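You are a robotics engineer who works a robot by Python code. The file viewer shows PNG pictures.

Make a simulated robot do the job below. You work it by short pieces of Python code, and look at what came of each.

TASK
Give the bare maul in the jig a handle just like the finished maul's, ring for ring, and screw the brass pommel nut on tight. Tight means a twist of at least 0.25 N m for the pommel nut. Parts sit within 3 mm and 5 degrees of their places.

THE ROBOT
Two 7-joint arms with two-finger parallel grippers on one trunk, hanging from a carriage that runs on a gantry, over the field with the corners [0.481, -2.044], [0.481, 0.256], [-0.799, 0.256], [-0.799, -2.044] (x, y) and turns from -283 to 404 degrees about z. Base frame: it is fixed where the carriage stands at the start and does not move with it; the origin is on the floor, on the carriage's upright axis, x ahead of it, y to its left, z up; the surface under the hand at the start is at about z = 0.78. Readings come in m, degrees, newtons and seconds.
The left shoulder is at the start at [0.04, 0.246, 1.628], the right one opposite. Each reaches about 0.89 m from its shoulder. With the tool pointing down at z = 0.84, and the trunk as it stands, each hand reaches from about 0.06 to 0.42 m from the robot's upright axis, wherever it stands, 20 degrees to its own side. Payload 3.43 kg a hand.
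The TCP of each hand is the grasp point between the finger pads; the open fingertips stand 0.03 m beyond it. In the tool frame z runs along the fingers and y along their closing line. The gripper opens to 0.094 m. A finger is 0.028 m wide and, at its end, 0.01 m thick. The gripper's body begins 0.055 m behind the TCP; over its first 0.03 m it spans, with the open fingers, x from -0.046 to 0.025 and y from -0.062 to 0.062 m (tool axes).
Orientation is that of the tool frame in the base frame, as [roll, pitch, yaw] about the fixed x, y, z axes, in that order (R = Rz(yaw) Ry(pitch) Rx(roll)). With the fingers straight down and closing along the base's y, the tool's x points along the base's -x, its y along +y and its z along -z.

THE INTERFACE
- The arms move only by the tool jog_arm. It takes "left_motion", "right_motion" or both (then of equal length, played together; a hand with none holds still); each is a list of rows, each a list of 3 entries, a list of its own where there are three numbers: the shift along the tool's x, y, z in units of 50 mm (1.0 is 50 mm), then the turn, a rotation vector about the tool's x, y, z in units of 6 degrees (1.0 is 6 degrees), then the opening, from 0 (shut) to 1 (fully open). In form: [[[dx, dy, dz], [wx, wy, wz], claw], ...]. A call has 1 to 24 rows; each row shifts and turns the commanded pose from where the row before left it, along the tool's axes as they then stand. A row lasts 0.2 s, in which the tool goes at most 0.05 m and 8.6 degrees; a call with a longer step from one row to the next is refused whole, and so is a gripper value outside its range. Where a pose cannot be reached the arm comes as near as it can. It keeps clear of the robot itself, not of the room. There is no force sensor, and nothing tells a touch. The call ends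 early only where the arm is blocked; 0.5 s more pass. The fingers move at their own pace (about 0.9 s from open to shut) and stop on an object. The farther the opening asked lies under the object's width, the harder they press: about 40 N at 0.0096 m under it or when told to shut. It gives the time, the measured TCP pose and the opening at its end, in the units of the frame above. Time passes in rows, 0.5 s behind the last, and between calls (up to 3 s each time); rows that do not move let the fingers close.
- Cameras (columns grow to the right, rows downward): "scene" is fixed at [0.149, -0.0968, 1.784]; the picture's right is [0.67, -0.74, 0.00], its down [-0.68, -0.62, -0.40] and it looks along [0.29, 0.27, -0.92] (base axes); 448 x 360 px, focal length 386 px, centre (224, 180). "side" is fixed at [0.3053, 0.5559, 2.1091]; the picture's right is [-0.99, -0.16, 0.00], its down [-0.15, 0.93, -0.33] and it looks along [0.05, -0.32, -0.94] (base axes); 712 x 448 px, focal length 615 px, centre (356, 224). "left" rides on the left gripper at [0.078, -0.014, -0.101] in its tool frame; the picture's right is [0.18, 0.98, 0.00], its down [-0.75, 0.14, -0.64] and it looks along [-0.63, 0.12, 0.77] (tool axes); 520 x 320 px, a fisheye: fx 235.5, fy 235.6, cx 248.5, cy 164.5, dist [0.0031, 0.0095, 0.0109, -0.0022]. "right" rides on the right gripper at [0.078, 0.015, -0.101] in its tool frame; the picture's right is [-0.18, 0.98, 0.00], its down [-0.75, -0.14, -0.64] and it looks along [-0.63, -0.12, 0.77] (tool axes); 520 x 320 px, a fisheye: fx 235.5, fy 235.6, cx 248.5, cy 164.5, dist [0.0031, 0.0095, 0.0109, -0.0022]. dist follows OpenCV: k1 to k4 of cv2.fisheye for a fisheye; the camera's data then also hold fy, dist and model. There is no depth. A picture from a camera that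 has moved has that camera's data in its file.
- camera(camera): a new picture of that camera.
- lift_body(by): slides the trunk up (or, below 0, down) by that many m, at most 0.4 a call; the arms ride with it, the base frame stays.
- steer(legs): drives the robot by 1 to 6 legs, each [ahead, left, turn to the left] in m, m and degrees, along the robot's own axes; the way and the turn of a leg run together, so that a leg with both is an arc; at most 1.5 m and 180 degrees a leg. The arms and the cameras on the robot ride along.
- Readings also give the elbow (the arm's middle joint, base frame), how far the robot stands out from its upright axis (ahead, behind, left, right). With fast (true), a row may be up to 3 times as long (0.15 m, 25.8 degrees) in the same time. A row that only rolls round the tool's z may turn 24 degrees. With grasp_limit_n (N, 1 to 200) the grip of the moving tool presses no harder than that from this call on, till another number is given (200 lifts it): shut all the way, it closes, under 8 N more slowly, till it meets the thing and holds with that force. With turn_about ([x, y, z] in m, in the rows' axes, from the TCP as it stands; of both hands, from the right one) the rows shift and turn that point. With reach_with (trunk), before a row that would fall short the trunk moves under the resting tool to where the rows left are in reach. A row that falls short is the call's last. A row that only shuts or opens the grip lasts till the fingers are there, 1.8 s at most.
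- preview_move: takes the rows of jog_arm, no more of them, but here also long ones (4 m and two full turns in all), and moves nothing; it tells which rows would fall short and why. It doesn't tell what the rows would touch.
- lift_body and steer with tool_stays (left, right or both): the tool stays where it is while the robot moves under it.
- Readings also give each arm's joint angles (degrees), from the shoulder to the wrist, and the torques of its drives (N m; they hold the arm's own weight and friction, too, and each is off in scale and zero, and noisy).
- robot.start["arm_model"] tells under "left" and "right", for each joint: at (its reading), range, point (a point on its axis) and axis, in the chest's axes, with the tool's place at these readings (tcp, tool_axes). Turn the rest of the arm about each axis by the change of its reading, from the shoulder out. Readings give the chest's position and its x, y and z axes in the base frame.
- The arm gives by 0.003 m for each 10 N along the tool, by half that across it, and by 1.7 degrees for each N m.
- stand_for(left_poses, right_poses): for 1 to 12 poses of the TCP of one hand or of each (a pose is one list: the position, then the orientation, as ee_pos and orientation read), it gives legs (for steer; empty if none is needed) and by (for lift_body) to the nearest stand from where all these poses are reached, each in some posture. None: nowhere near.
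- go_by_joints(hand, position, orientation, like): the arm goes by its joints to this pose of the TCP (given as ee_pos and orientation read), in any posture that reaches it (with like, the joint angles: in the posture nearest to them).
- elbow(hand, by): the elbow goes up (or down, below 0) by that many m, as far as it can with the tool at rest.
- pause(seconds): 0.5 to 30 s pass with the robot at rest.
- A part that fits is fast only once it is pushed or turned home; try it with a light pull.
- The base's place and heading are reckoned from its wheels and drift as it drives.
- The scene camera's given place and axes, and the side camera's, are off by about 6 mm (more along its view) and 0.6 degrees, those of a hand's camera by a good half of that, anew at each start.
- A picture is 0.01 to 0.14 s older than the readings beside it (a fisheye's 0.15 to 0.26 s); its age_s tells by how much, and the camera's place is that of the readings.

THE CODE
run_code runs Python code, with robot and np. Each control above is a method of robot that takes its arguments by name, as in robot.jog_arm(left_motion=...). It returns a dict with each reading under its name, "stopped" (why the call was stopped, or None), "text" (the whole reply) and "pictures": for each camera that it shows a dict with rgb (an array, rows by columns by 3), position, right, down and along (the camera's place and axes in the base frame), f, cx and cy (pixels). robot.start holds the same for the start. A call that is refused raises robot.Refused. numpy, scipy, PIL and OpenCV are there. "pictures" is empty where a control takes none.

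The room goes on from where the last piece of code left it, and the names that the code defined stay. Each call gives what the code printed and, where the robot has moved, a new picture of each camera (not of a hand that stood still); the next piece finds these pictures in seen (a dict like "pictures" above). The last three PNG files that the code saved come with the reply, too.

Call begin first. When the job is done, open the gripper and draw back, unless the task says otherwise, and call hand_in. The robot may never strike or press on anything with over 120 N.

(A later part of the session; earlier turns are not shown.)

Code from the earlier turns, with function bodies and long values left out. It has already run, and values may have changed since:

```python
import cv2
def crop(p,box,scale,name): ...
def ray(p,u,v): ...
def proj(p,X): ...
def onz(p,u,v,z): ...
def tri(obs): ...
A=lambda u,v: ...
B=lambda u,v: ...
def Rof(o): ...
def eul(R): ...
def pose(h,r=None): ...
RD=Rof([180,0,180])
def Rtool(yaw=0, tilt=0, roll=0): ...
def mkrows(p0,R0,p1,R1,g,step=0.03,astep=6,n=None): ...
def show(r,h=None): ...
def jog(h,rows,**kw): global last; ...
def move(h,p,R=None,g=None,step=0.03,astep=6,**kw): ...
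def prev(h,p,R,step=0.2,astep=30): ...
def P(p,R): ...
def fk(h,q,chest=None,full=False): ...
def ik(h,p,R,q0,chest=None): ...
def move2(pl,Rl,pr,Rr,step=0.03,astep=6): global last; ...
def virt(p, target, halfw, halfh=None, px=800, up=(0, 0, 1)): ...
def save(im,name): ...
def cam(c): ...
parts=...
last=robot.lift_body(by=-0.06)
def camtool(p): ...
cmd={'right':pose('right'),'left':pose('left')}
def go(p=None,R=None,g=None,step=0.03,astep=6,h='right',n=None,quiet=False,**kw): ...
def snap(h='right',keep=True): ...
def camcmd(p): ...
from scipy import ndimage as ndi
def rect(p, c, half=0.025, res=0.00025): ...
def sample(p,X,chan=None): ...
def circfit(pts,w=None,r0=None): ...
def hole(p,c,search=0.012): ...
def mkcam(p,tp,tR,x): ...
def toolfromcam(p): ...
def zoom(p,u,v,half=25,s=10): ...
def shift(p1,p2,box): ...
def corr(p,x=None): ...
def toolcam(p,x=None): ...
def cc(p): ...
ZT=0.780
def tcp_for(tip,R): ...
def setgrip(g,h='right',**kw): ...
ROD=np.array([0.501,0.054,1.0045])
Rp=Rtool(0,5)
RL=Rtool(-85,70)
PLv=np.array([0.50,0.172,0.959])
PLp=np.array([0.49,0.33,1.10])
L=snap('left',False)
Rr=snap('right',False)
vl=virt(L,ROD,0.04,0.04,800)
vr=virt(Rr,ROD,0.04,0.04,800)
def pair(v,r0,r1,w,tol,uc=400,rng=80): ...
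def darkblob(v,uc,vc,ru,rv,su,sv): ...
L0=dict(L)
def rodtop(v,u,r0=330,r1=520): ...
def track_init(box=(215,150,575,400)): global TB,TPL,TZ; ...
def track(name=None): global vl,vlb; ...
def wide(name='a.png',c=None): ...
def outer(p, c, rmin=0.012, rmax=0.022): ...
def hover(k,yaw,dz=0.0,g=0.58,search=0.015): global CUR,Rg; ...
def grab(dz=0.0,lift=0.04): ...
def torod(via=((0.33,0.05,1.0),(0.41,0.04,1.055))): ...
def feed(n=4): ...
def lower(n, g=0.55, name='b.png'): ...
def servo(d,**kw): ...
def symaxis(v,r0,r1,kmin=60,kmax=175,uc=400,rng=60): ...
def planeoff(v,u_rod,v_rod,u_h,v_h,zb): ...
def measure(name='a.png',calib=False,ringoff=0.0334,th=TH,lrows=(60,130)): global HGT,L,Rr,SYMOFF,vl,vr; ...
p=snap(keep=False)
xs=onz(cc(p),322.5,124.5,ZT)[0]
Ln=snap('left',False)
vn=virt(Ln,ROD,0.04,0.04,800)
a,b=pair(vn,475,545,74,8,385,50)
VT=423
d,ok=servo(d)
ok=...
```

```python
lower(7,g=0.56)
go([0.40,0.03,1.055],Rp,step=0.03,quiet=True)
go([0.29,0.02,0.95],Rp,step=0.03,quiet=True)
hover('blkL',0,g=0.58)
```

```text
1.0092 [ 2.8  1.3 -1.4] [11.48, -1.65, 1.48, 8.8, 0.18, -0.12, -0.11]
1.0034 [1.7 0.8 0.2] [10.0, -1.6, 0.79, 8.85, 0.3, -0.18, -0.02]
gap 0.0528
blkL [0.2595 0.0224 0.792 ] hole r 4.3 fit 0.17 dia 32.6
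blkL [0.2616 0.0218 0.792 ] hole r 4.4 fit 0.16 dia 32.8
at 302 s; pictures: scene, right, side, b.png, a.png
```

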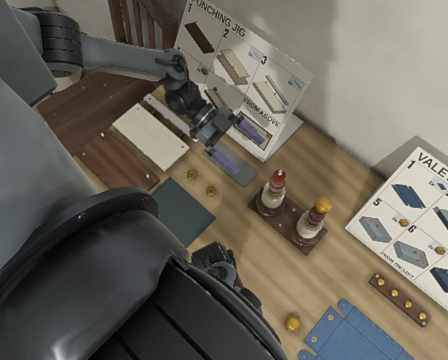

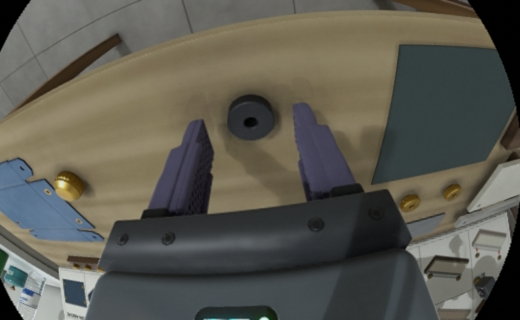

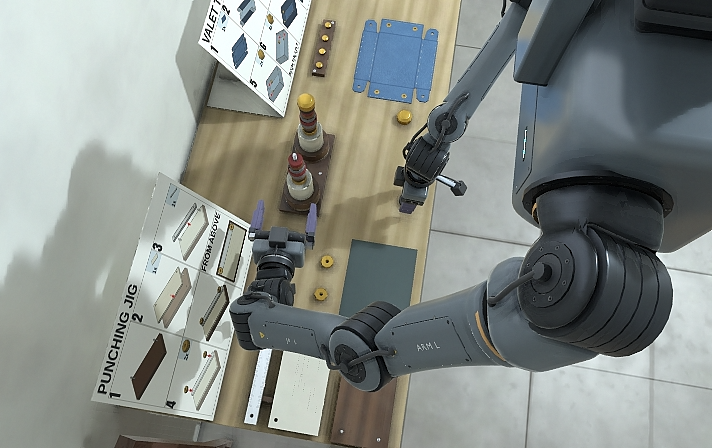

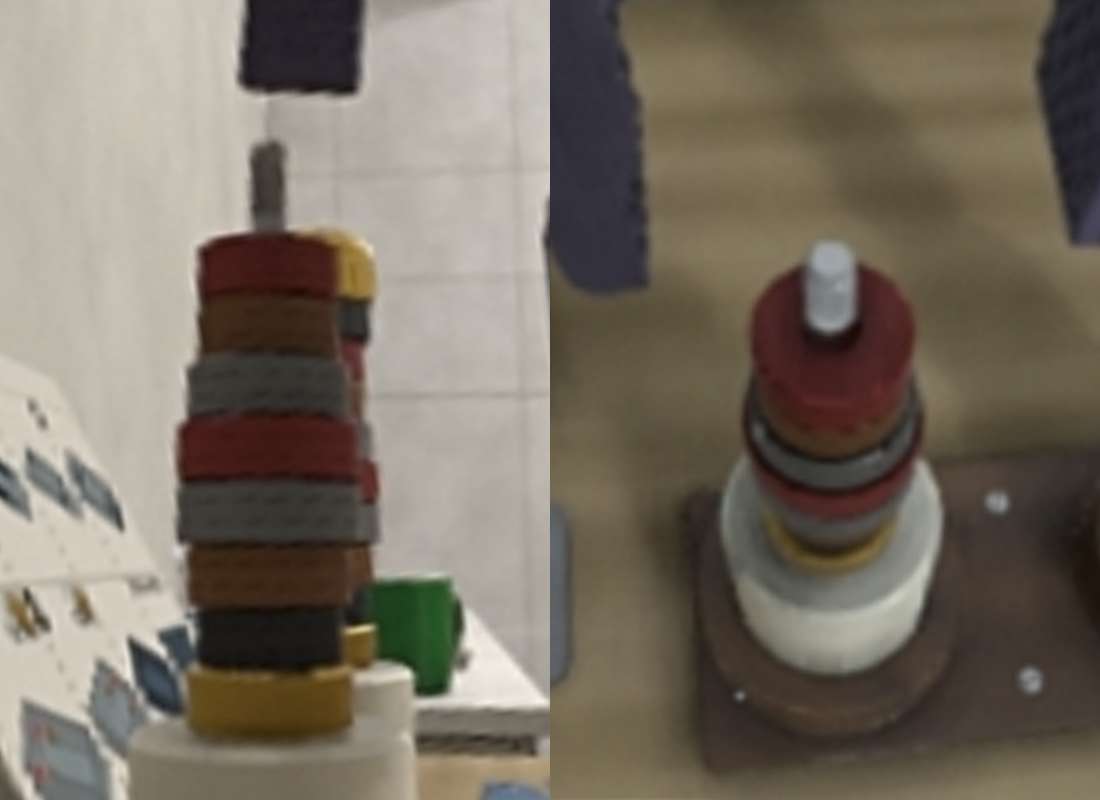

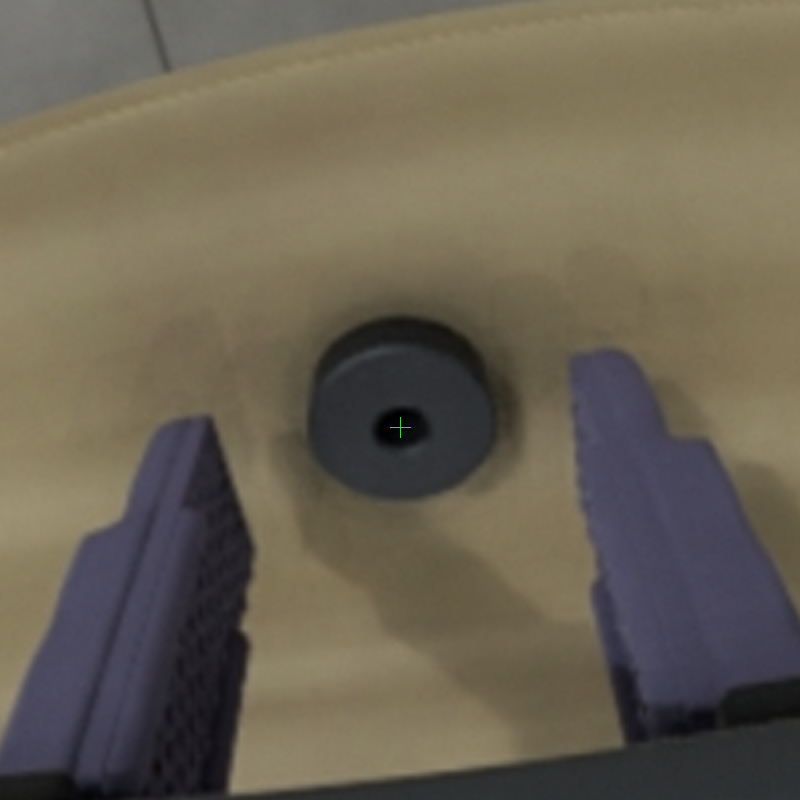

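```python
grab()
PIN=np.array([0.4945,0.052])
torod(((0.29,0.02,0.95),(0.40,0.03,1.055)))
d=measure('a.png')
```

```text
cmd [0.2586 0.0218 0.8134] err mm [ 2.4  1.9 -0.8] deg [ 0.2 -0.4 -0.3] gap 0.0548 q [-2.7, 24.0, -63.3, 74.8, -5.1, -49.5, 70.0]
gap 0.0308
cmd [0.2586 0.0218 0.8534] err mm [ 2.3  1.5 -0.6] deg [ 0.2 -0.4 -0.3] gap 0.0308 q [-5.1, 28.1, -61.0, 85.7, -6.9, -55.8, 70.7]
cmd [0.4945 0.052  1.049 ] err mm [ 1.9  1.4 -0.2] deg [ 0.2 -0.4 -0.3] gap 0.0308 q [3.2, -0.8, -14.4, 93.1, -41.3, -91.7, 56.1]
hole-rod mm [-2.78  1.27] height 13.5 | L rod 373.5 w 69 hole 400 297 | R axis 427.6 hole [431. 271.] 4.9
at 312 s; pictures: scene, right, side, c.png, a.png
```

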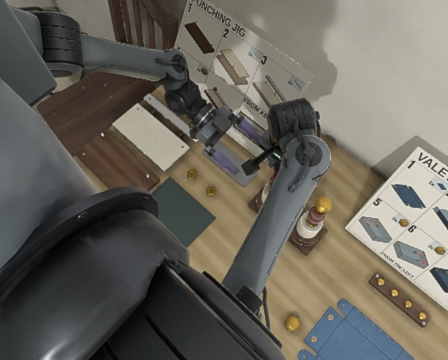

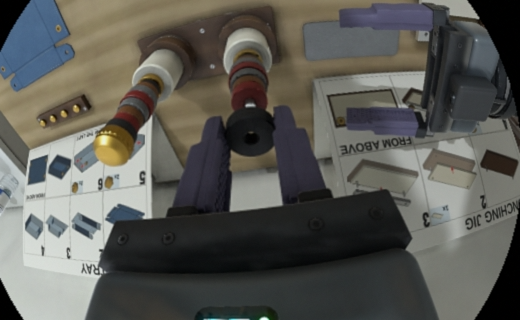

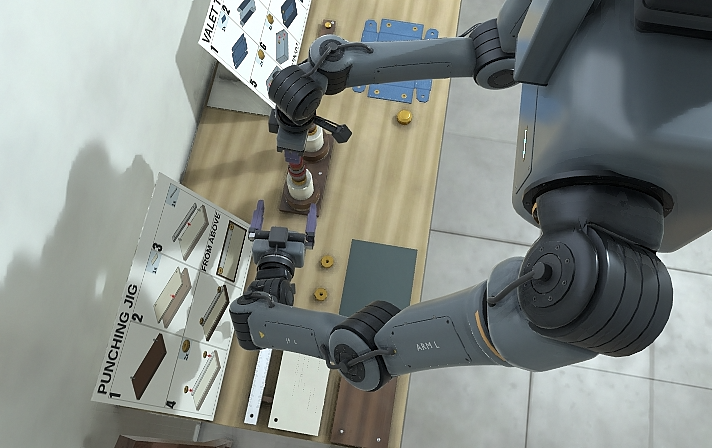

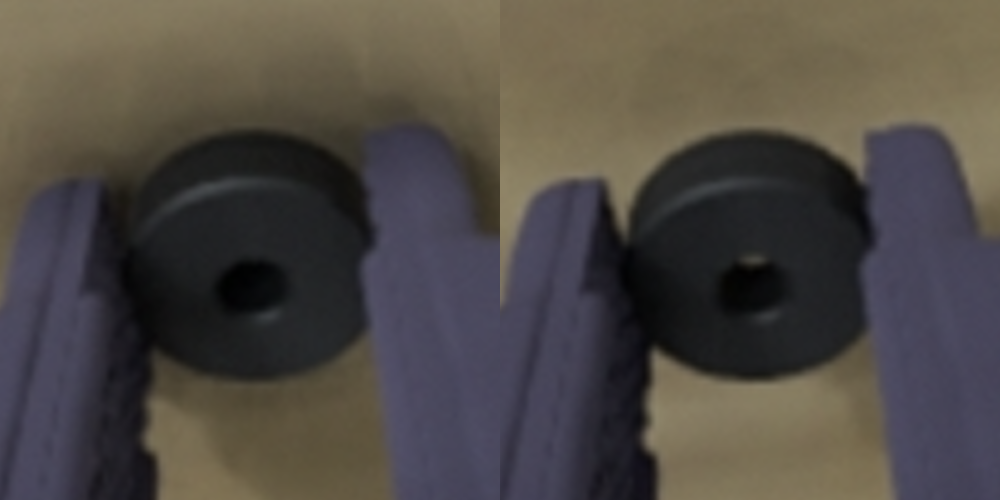

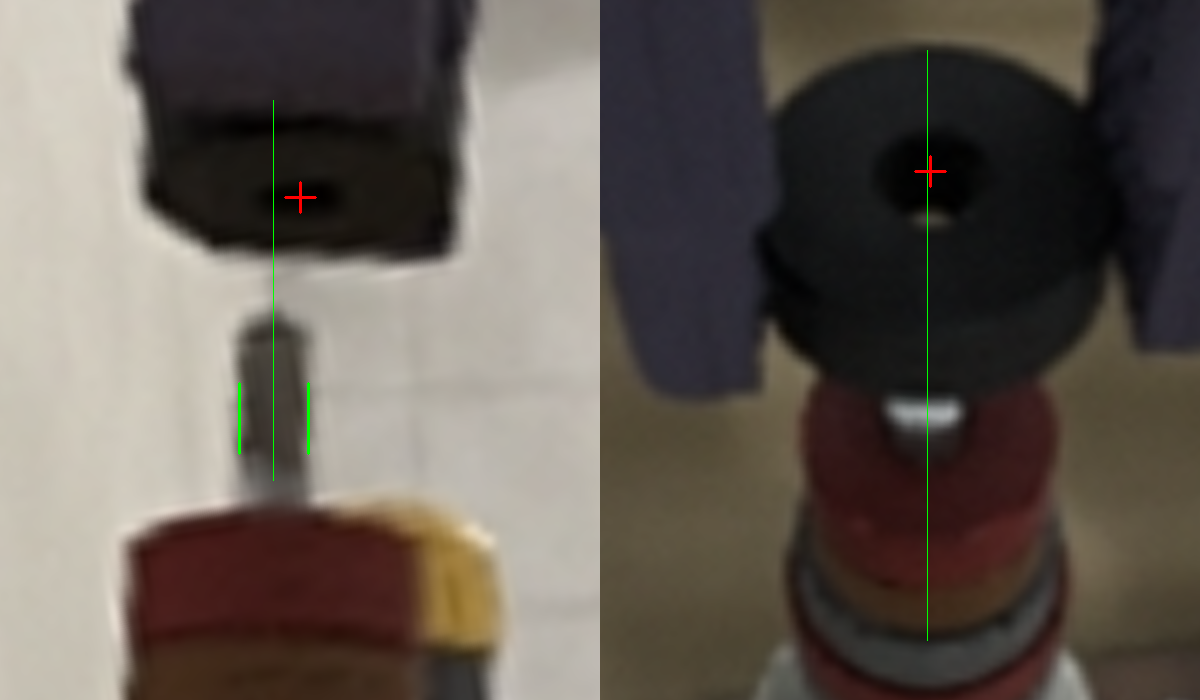

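```python
SYMOFF=0.0006
go(cmd['right'][0]+[0.002,-0.0005,0.009],step=0.005,quiet=True)
go(cmd['right'][0]+[0,0,-0.004],step=0.005,quiet=True)
d=measure('c.png')
d,ok=servo(d)
if ok: ok=feed()
print(ok,cmd['right'][0])
```

```text
hole-rod mm [-0.32  0.09] height 19.9 | L rod 373.0 w 68 hole 377 238 | R axis 424.9 hole [432. 226.] 4.8
hole-rod mm [-0.93  0.01] height 16.1 | L rod 373.0 w 68 hole 383 273 | R axis 425.0 hole [433. 245.] 4.8
hole-rod mm [ 0.7  -0.07] height 12.8 | L rod 372.0 w 70 hole 366 304 | R axis 426.5 hole [433. 262.] 4.7
hole-rod mm [ 2.28 -1.54] height 8.5 | L rod 373.0 w 68 hole 353 344 | R axis 417.8 hole [432. 288.] 4.8
hole-rod mm [-0.02 -0.66] height 3.9 | L rod 373.5 w 69 hole 375 387 | R axis 417.0 hole [424. 321.] 4.8
sunk 1.0 of 3.0 mm, dx -0.1, score 1.00 tq [10.94, -2.28, 0.21, 8.28, 0.11, 0.04, 0.0]
sunk 4.7 of 6.0 mm, dx -0.3, score 0.98 tq [11.7, -1.73, -0.35, 8.24, 0.14, 0.14, 0.04]
sunk 8.8 of 9.0 mm, dx -0.9, score 0.97 tq [11.7, -2.49, 0.12, 9.21, 0.18, 0.1, -0.03]
sunk 9.7 of 12.0 mm, dx -0.9, score 0.97 tq [11.04, -2.35, 0.44, 8.84, 0.15, 0.09, -0.12]
True [0.4955 0.0524 1.028 ]
at 317 s; pictures: scene, right, side, c.png, a.png, b.png
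```

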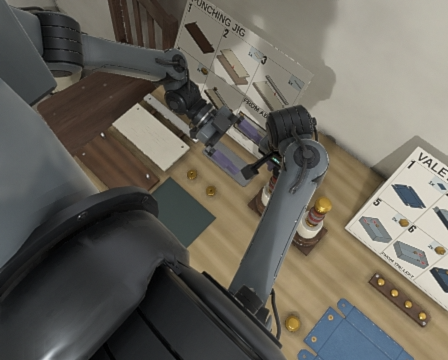

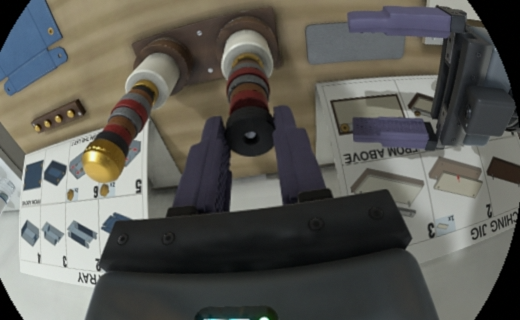

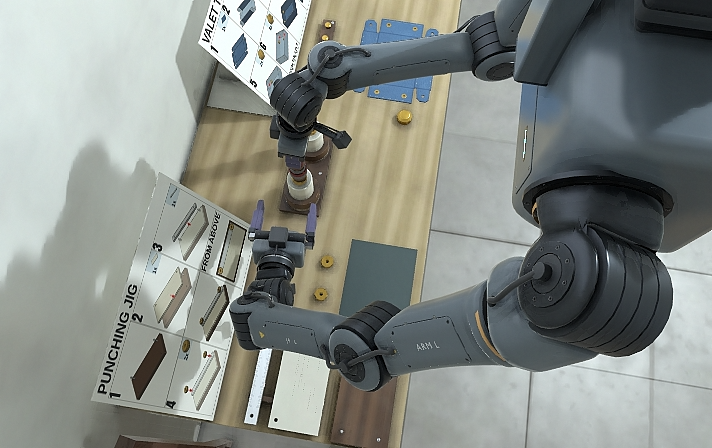

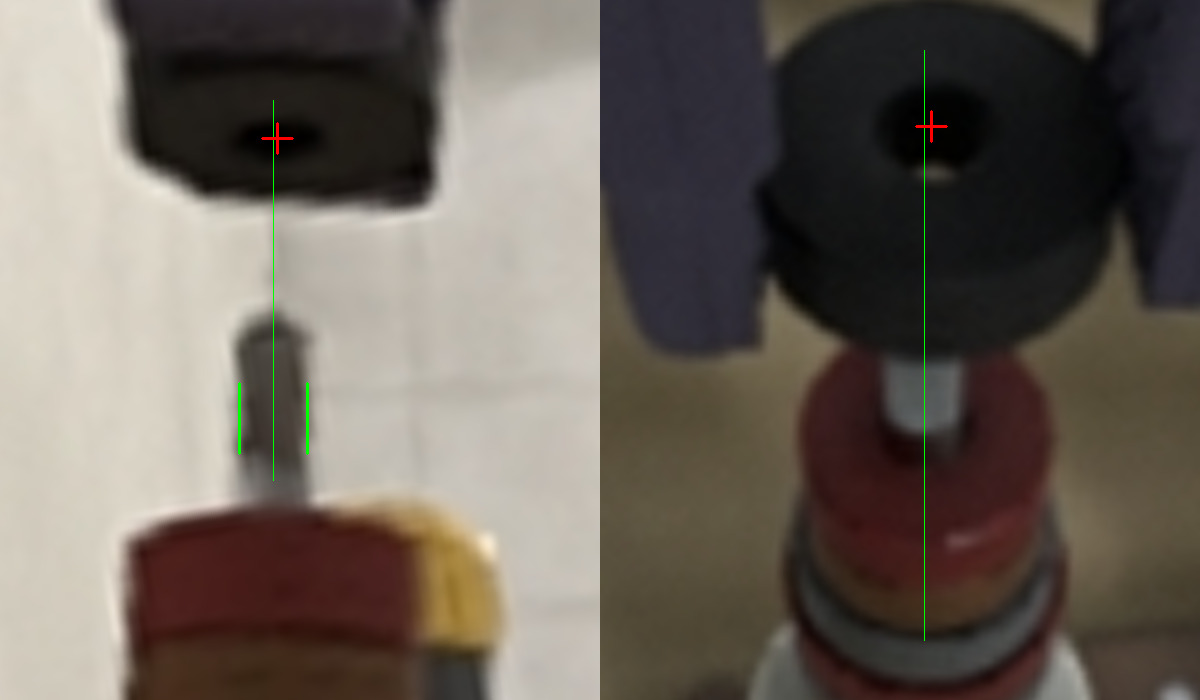

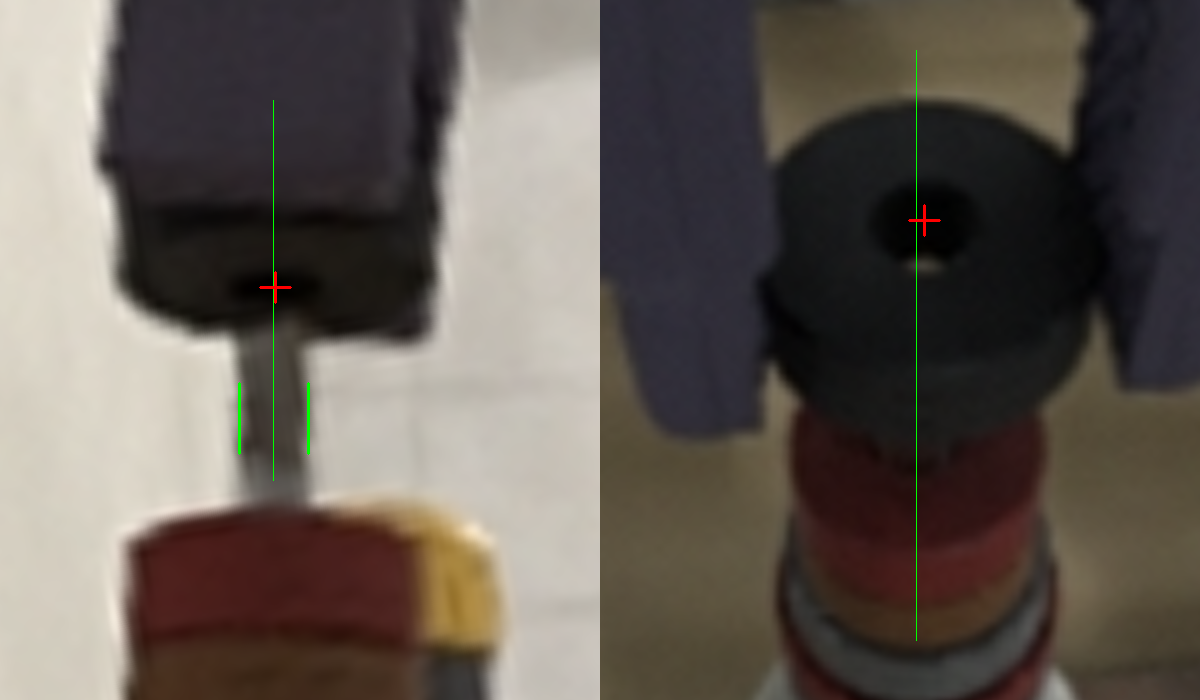

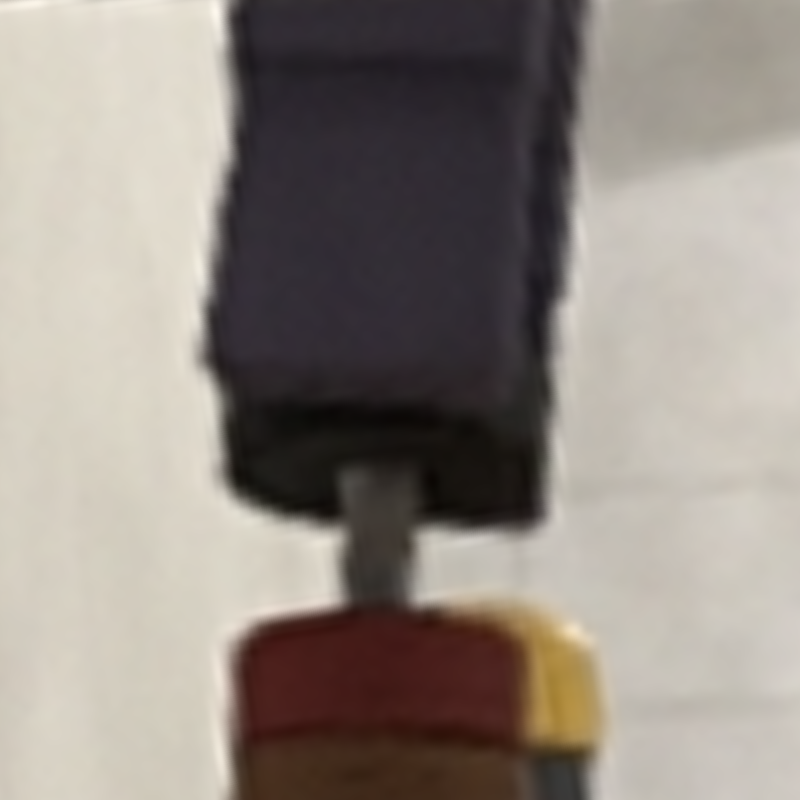

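```python
lower(8,g=0.58)
go([0.39,0.0,1.055],Rp,step=0.03,quiet=True)
go([0.31,-0.16,0.95],RD,step=0.03,quiet=True)
go([0.297,-0.185,0.86],RD,g=0.7,step=0.03);p=snap(keep=False);pp1=cc(p)
save(np.hstack([rect(pp1,[0.297,-0.185,0.802],0.03,0.0001),zoom(p,250,100,50,6)]),'a.png')
```

```text
1.0154 [1.2 1.7 0.3] [11.32, -1.79, 1.01, 8.56, 0.06, 0.01, -0.03]
gap 0.0552
cmd [ 0.297 -0.185  0.86 ] err mm [0.9 2.1 0.1] deg [-0.  -0.3 -0.3] gap 0.066 q [-22.5, 20.8, -3.1, 83.2, -31.4, -53.8, 37.9]
at 324 s; pictures: scene, right, side, b.png, a.png
```

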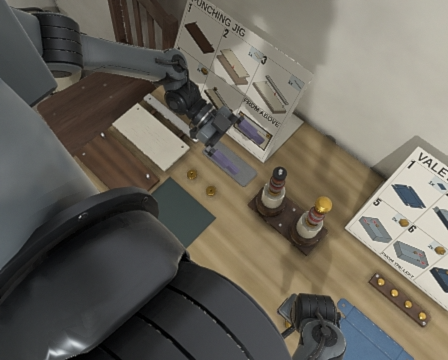

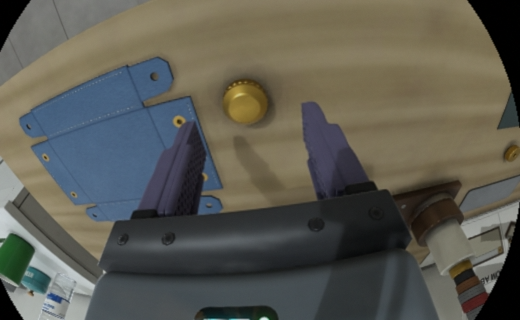

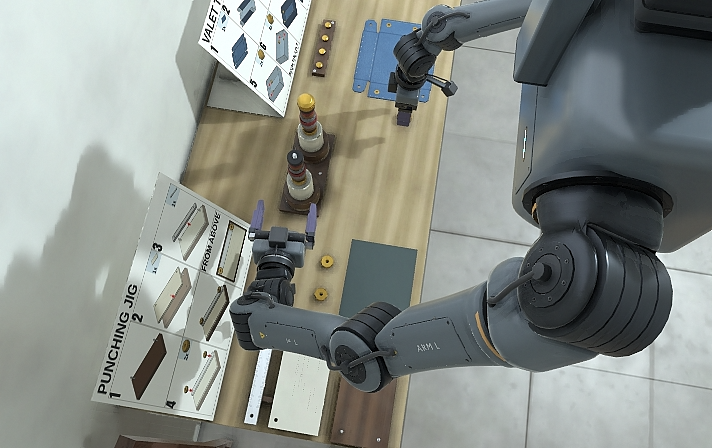

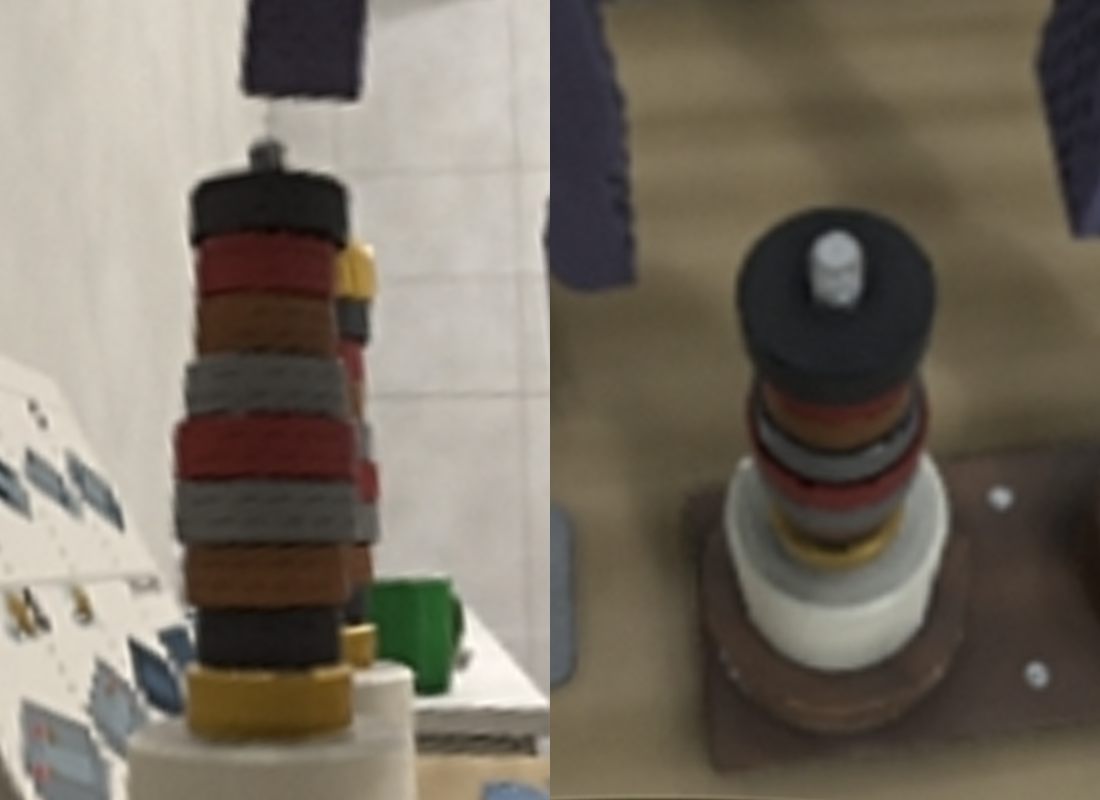

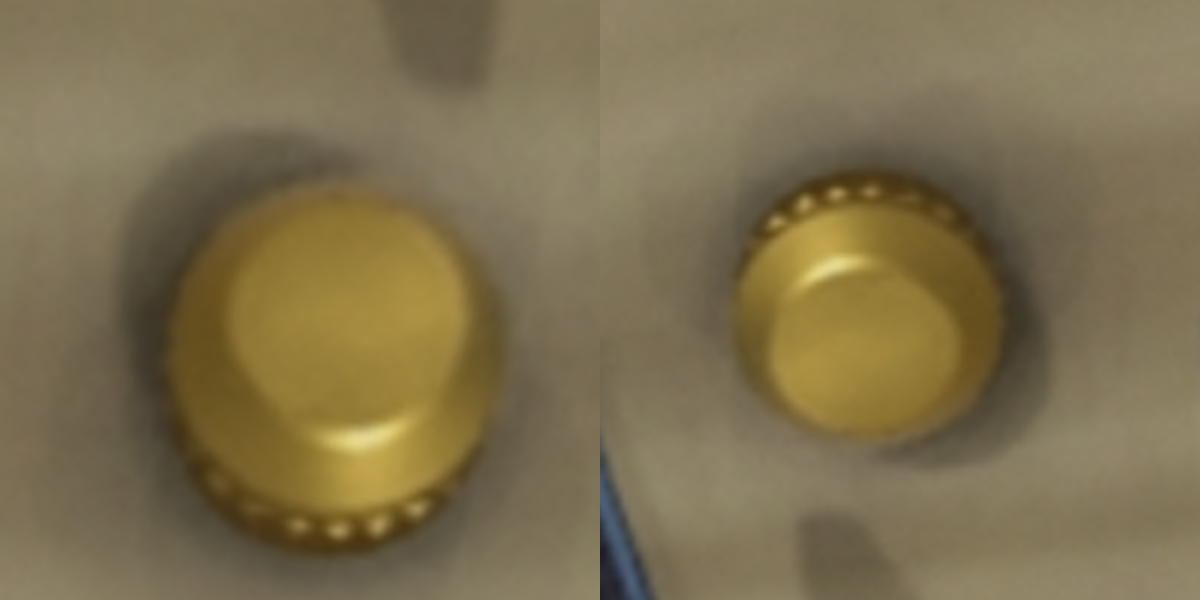

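```python
def circ_overlay(p,c,specs,name,half=45,s=8,uv=None):
    u0,v0=proj(p,[c[0],c[1],specs[0][1]]) if uv is None else uv
    z=zoom(p,u0,v0,half,s);th=np.linspace(0,2*np.pi,48)
    for r,h in specs:
        q=(proj(p,np.c_[c[0]+r*np.cos(th),c[1]+r*np.sin(th),h+0*th])-[u0-half,v0-half])*s
        for a in q: cv2.circle(z,(int(a[0]),int(a[1])),1,(0,255,0),-1)
    if name: save(z,name)
    return z
print('leather edge',onz(pp1,205,135,ZT),onz(pp1,191,97,ZT))
go([0.296,-0.1897,0.842],RD,g=0.56,step=0.01);p=snap(keep=False);pp2=cc(p)
circ_overlay(pp2,[0.296,-0.1897],[(0.012,0.802),(0.0172,0.795),(0.0175,0.780)],'a.png')
```

```text
leather edge [ 0.325  -0.2328  0.78  ] [ 0.2856 -0.2339  0.78  ]
cmd [ 0.296  -0.1897  0.842 ] err mm [ 0.8  2.2 -0.2] deg [-0.  -0.3 -0.3] gap 0.0531 q [-21.0, 21.0, -4.8, 78.8, -28.9, -51.0, 36.1]
at 325 s; pictures: scene, right, side, a.png
```

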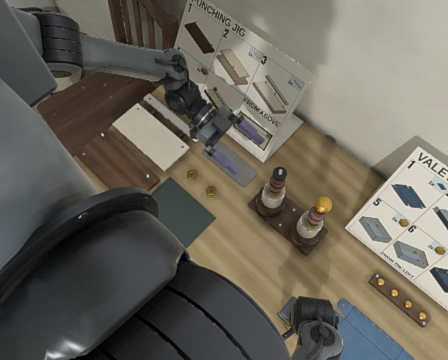

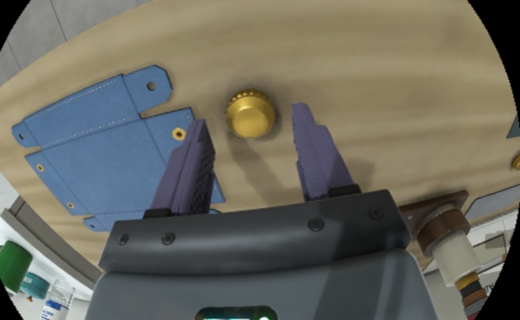

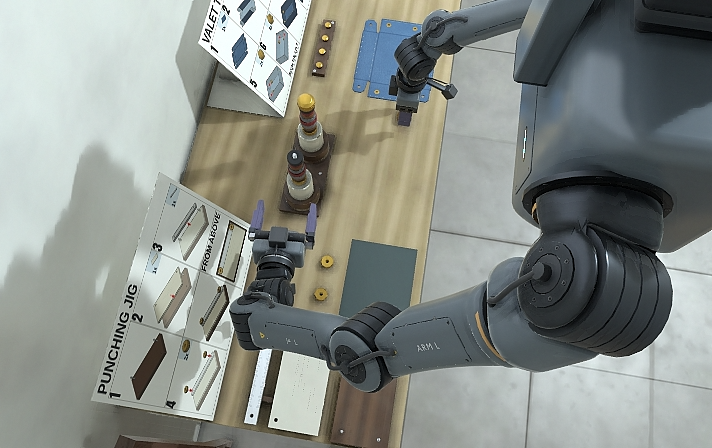

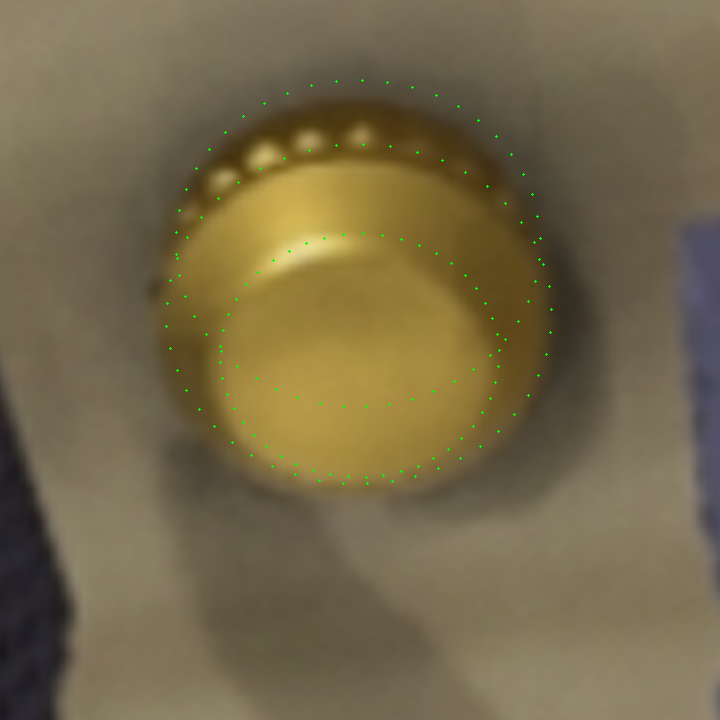

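```python
go([0.2972,-0.190,0.82],RD,step=0.007,quiet=True)
go([0.2972,-0.190,0.813],RD,step=0.003);p=snap(keep=False)
z1=circ_overlay(cc(p),[0.2972,-0.190],[(0.012,0.802),(0.0172,0.795),(0.0175,0.780)],None,50,6,(250,135))
setgrip(0.0)
go(cmd['right'][0]+[0,0,0.04],step=0.01);p=snap(keep=False);PG=p
z2=circ_overlay(cc(p),[0.2972,-0.190],[(0.012,0.842),(0.0172,0.835),(0.0175,0.820)],None,50,6,(250,135))
save(np.hstack([z1,z2]),'a.png')
```

```text
cmd [ 0.2972 -0.19    0.813 ] err mm [1.7 1.4 1.5] deg [ 0.1 -0.3 -0.4] gap 0.0531 q [-17.4, 20.4, -7.8, 70.7, -25.0, -46.8, 33.2]
gap 0.0346
cmd [ 0.2972 -0.19    0.853 ] err mm [ 1.1  2.9 -0.4] deg [ 0.1 -0.1 -0.3] gap 0.0346 q [-21.9, 20.9, -3.5, 81.3, -30.5, -52.7, 37.0]
at 330 s; pictures: scene, right, side, a.png
```

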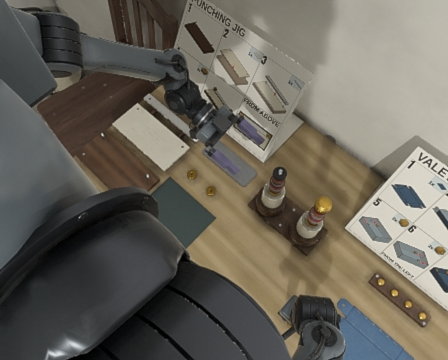

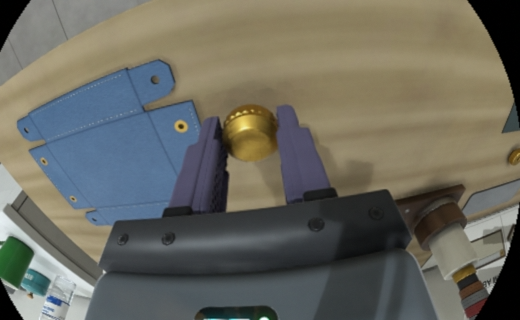

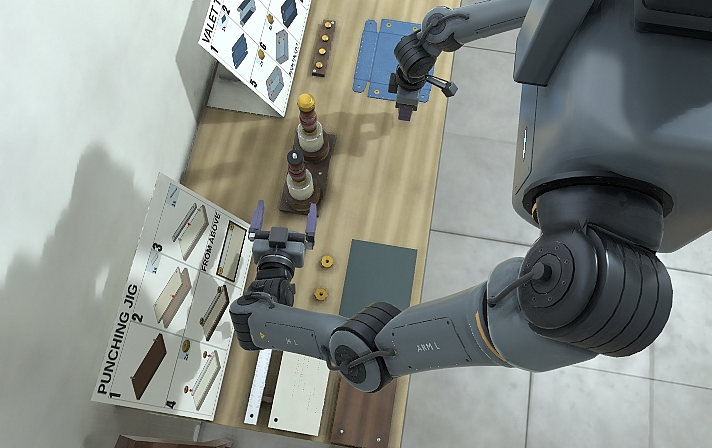

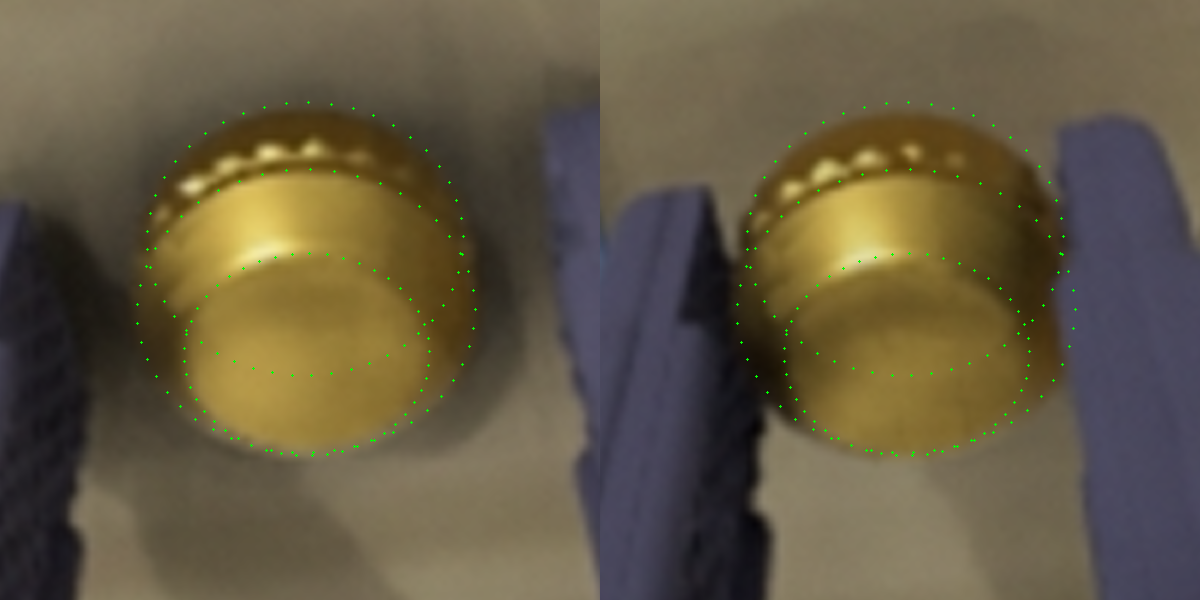

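```python
go([0.32,-0.15,0.95],RD,step=0.03,quiet=True)
go([0.42,0.02,1.05],RD,step=0.03,quiet=True)
go([0.4984,0.0524,1.056],RD,step=0.02,quiet=True)
go([0.4984,0.0524,1.051],RD,step=0.003)
print([l for l in last['text'].split('\n') if 'allow' in l])
def two(name='a.png'):
    global L,Rr,vl,vr
    L=snap('left',False);Rr=snap('right',False)
    for k in ('position','right','down','along'): L[k]=L0[k]
    vl=virt(L,ROD,0.04,0.04,800);vr=virt(cc(Rr),ROD,0.04,0.04,800)
    save(np.hstack([vl['rgb'][50:800,100:700],vr['rgb'][50:800,100:700]]),name)
two()
```

```text
cmd [0.4984 0.0524 1.051 ] err mm [-0.4 -1.3  0.2] deg [-0.1 -0.4 -0.4] gap 0.0346 q [4.9, -5.8, -8.8, 89.8, -43.2, -97.3, 52.7]
["right joints allow a turn about the tool's z of: [210.0, -80.0]"]
at 336 s; pictures: scene, right, side, a.png
```

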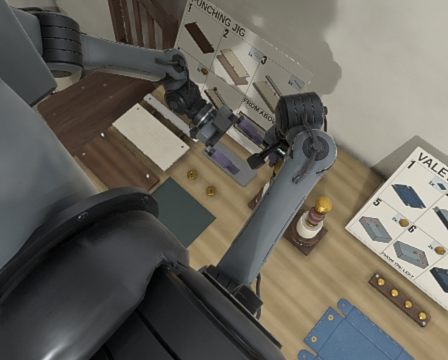

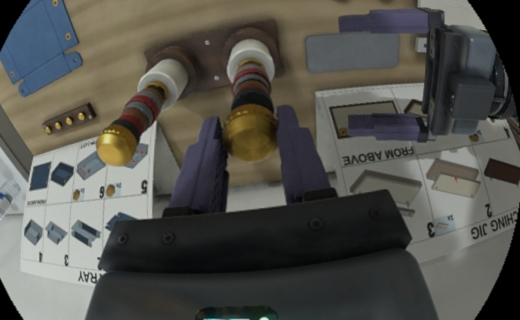

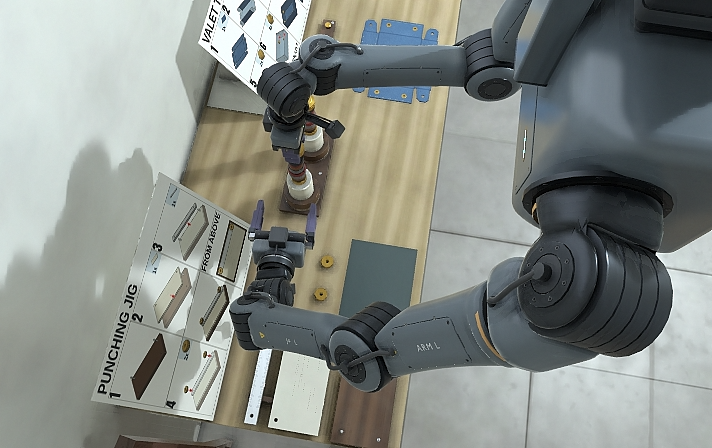

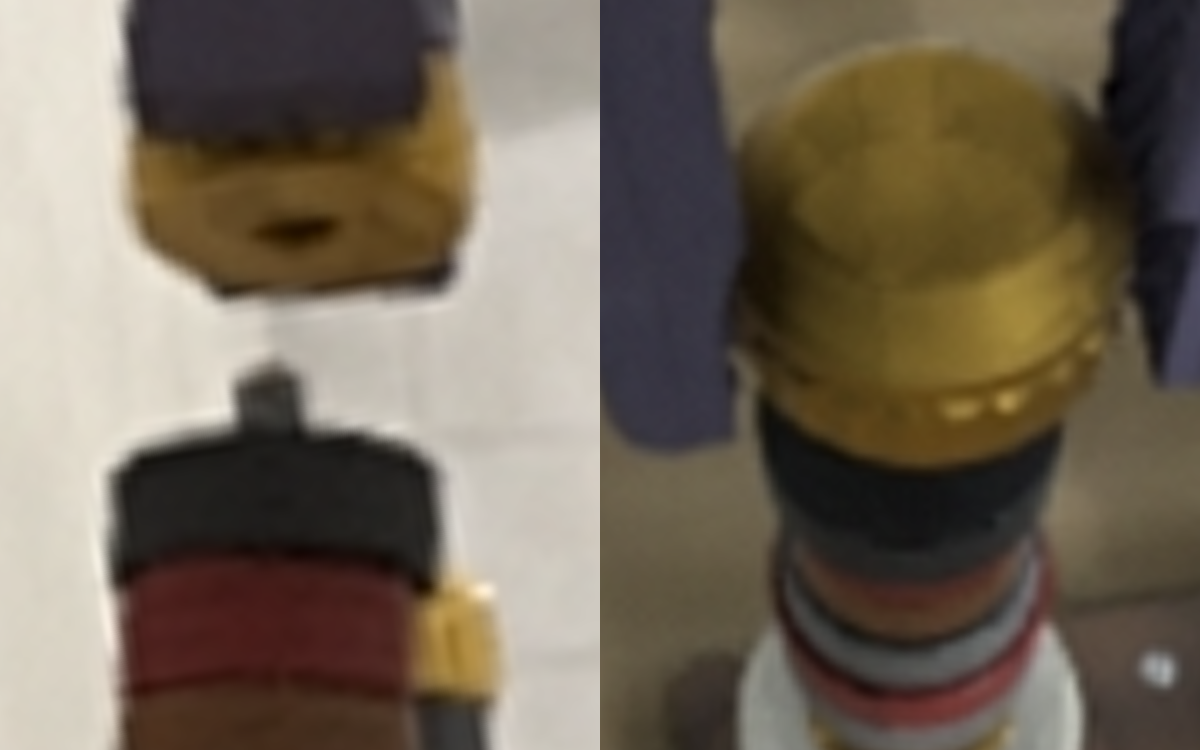

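```python
def arcfit(p,c,r0=0.0173):
    c=np.array(c,float)
    for it in range(3):
        a0=np.arctan2(p['position'][1]-c[1],p['position'][0]-c[0])
        th=a0+np.linspace(-1.0,1.0,31);r=np.arange(r0-0.003,r0+0.003,0.0001)
        X=c+np.stack([np.cos(th)[:,None]*r,np.sin(th)[:,None]*r,0*th[:,None]*r],-1)
        v=sample(p,X);v=v[...,0]-v[...,2]
        d=ndi.gaussian_filter1d(v,4,axis=1,order=1);re=r[d.argmin(1)]
        x,e=circfit(c[:2]+np.c_[np.cos(th),np.sin(th)]*re[:,None],r0=r0);c[:2]=x[:2]
    return c,e
SYMOFF=0.0003
def measure(name='a.png'):
    global HGT
    two('tmp.png')
    zb=cmd['right'][0][2]-0.033
    il=vl['rgb'].copy();ir=vr['rgb'].copy()
    ul=UROD
    hv=VT-(zb-ROD[2])*9300-20
    lo,hi=hv-40,min(hv+40,VT-25)
    hu,hv=darkblob(vl,ul,(lo+hi)/2,42,15,70,max((hi-lo)/2,5))
    pl,pr=pair(vl,int(hv-45),int(hv-15),340,14,hu,25)
    cv2.line(il,(int(ul),200),(int(ul),580),(0,255,0),1);cv2.drawMarker(il,(int(hu),int(hv)),(255,0,0),cv2.MARKER_CROSS,30,2)
    for x in (pl,pr): cv2.line(il,(int(x),int(hv-45)),(int(x),int(hv-15)),(255,0,0),2)
    c,e=arcfit(cc(Rr),[*cmd['right'][0][:2],zb]);hr=proj(vr,c)
    th=np.linspace(0,2*np.pi,60)
    for a in proj(vr,c+np.c_[np.cos(th),np.sin(th),0*th]*0.0173): cv2.circle(ir,(int(a[0]),int(a[1])),2,(255,0,0),-1)
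    us=symaxis(vr,600,740)
    n1,e1=planeoff(vl,ul,VT+30,(hu+(pl+pr)/2)/2,hv,zb);n2,e2=planeoff(vr,us,670,*hr,zb)
    cv2.line(ir,(int(us),150),(int(us),740),(0,255,0),1);cv2.drawMarker(ir,(int(hr[0]),int(hr[1])),(255,0,0),cv2.MARKER_CROSS,30,2)
    save(np.hstack([il[100:800,100:700],ir[100:800,100:700]]),name)
    d=np.linalg.solve(np.array([n1,n2]),[e1,e2+SYMOFF]);HGT=(VT-hv)/9.3
    print('hole-rod mm',(d*1000).round(2),'height',round(HGT,1),'| L hole',hu,hv,'sil',(pl+pr)/2,pr-pl,'| R axis',round(us,1),'centre',hr.round(0),'in tool',((c[:2]-cmd['right'][0][:2])*1000).round(1),round(e,2))
    return d
a,b=pair(vl,440,470,68,8,372,30);UROD=(a+b)/2;print(a,b)
d=measure('b.png')
go(cmd['right'][0]+[-0.8*d[0],-0.8*d[1],0.006],step=0.005,quiet=True)
go(cmd['right'][0]+[0,0,-0.004],step=0.005,quiet=True)
d=measure('a.png')
```

```text
334 402
hole-rod mm [-2.68 -3.62] height 15.3 | L hole 396 281 sil 402.5 341 | R axis 409.5 centre [ 446. 1081.] in tool [-62.4   7.4] 2.0
hole-rod mm [ 0.41 -6.68] height 16.0 | L hole 372 274 sil 373.5 345 | R axis 401.7 centre [470. 657.] in tool [-32.3  -1.2] 0.95
at 338 s; pictures: scene, right, side, b.png, tmp.png, a.png
```

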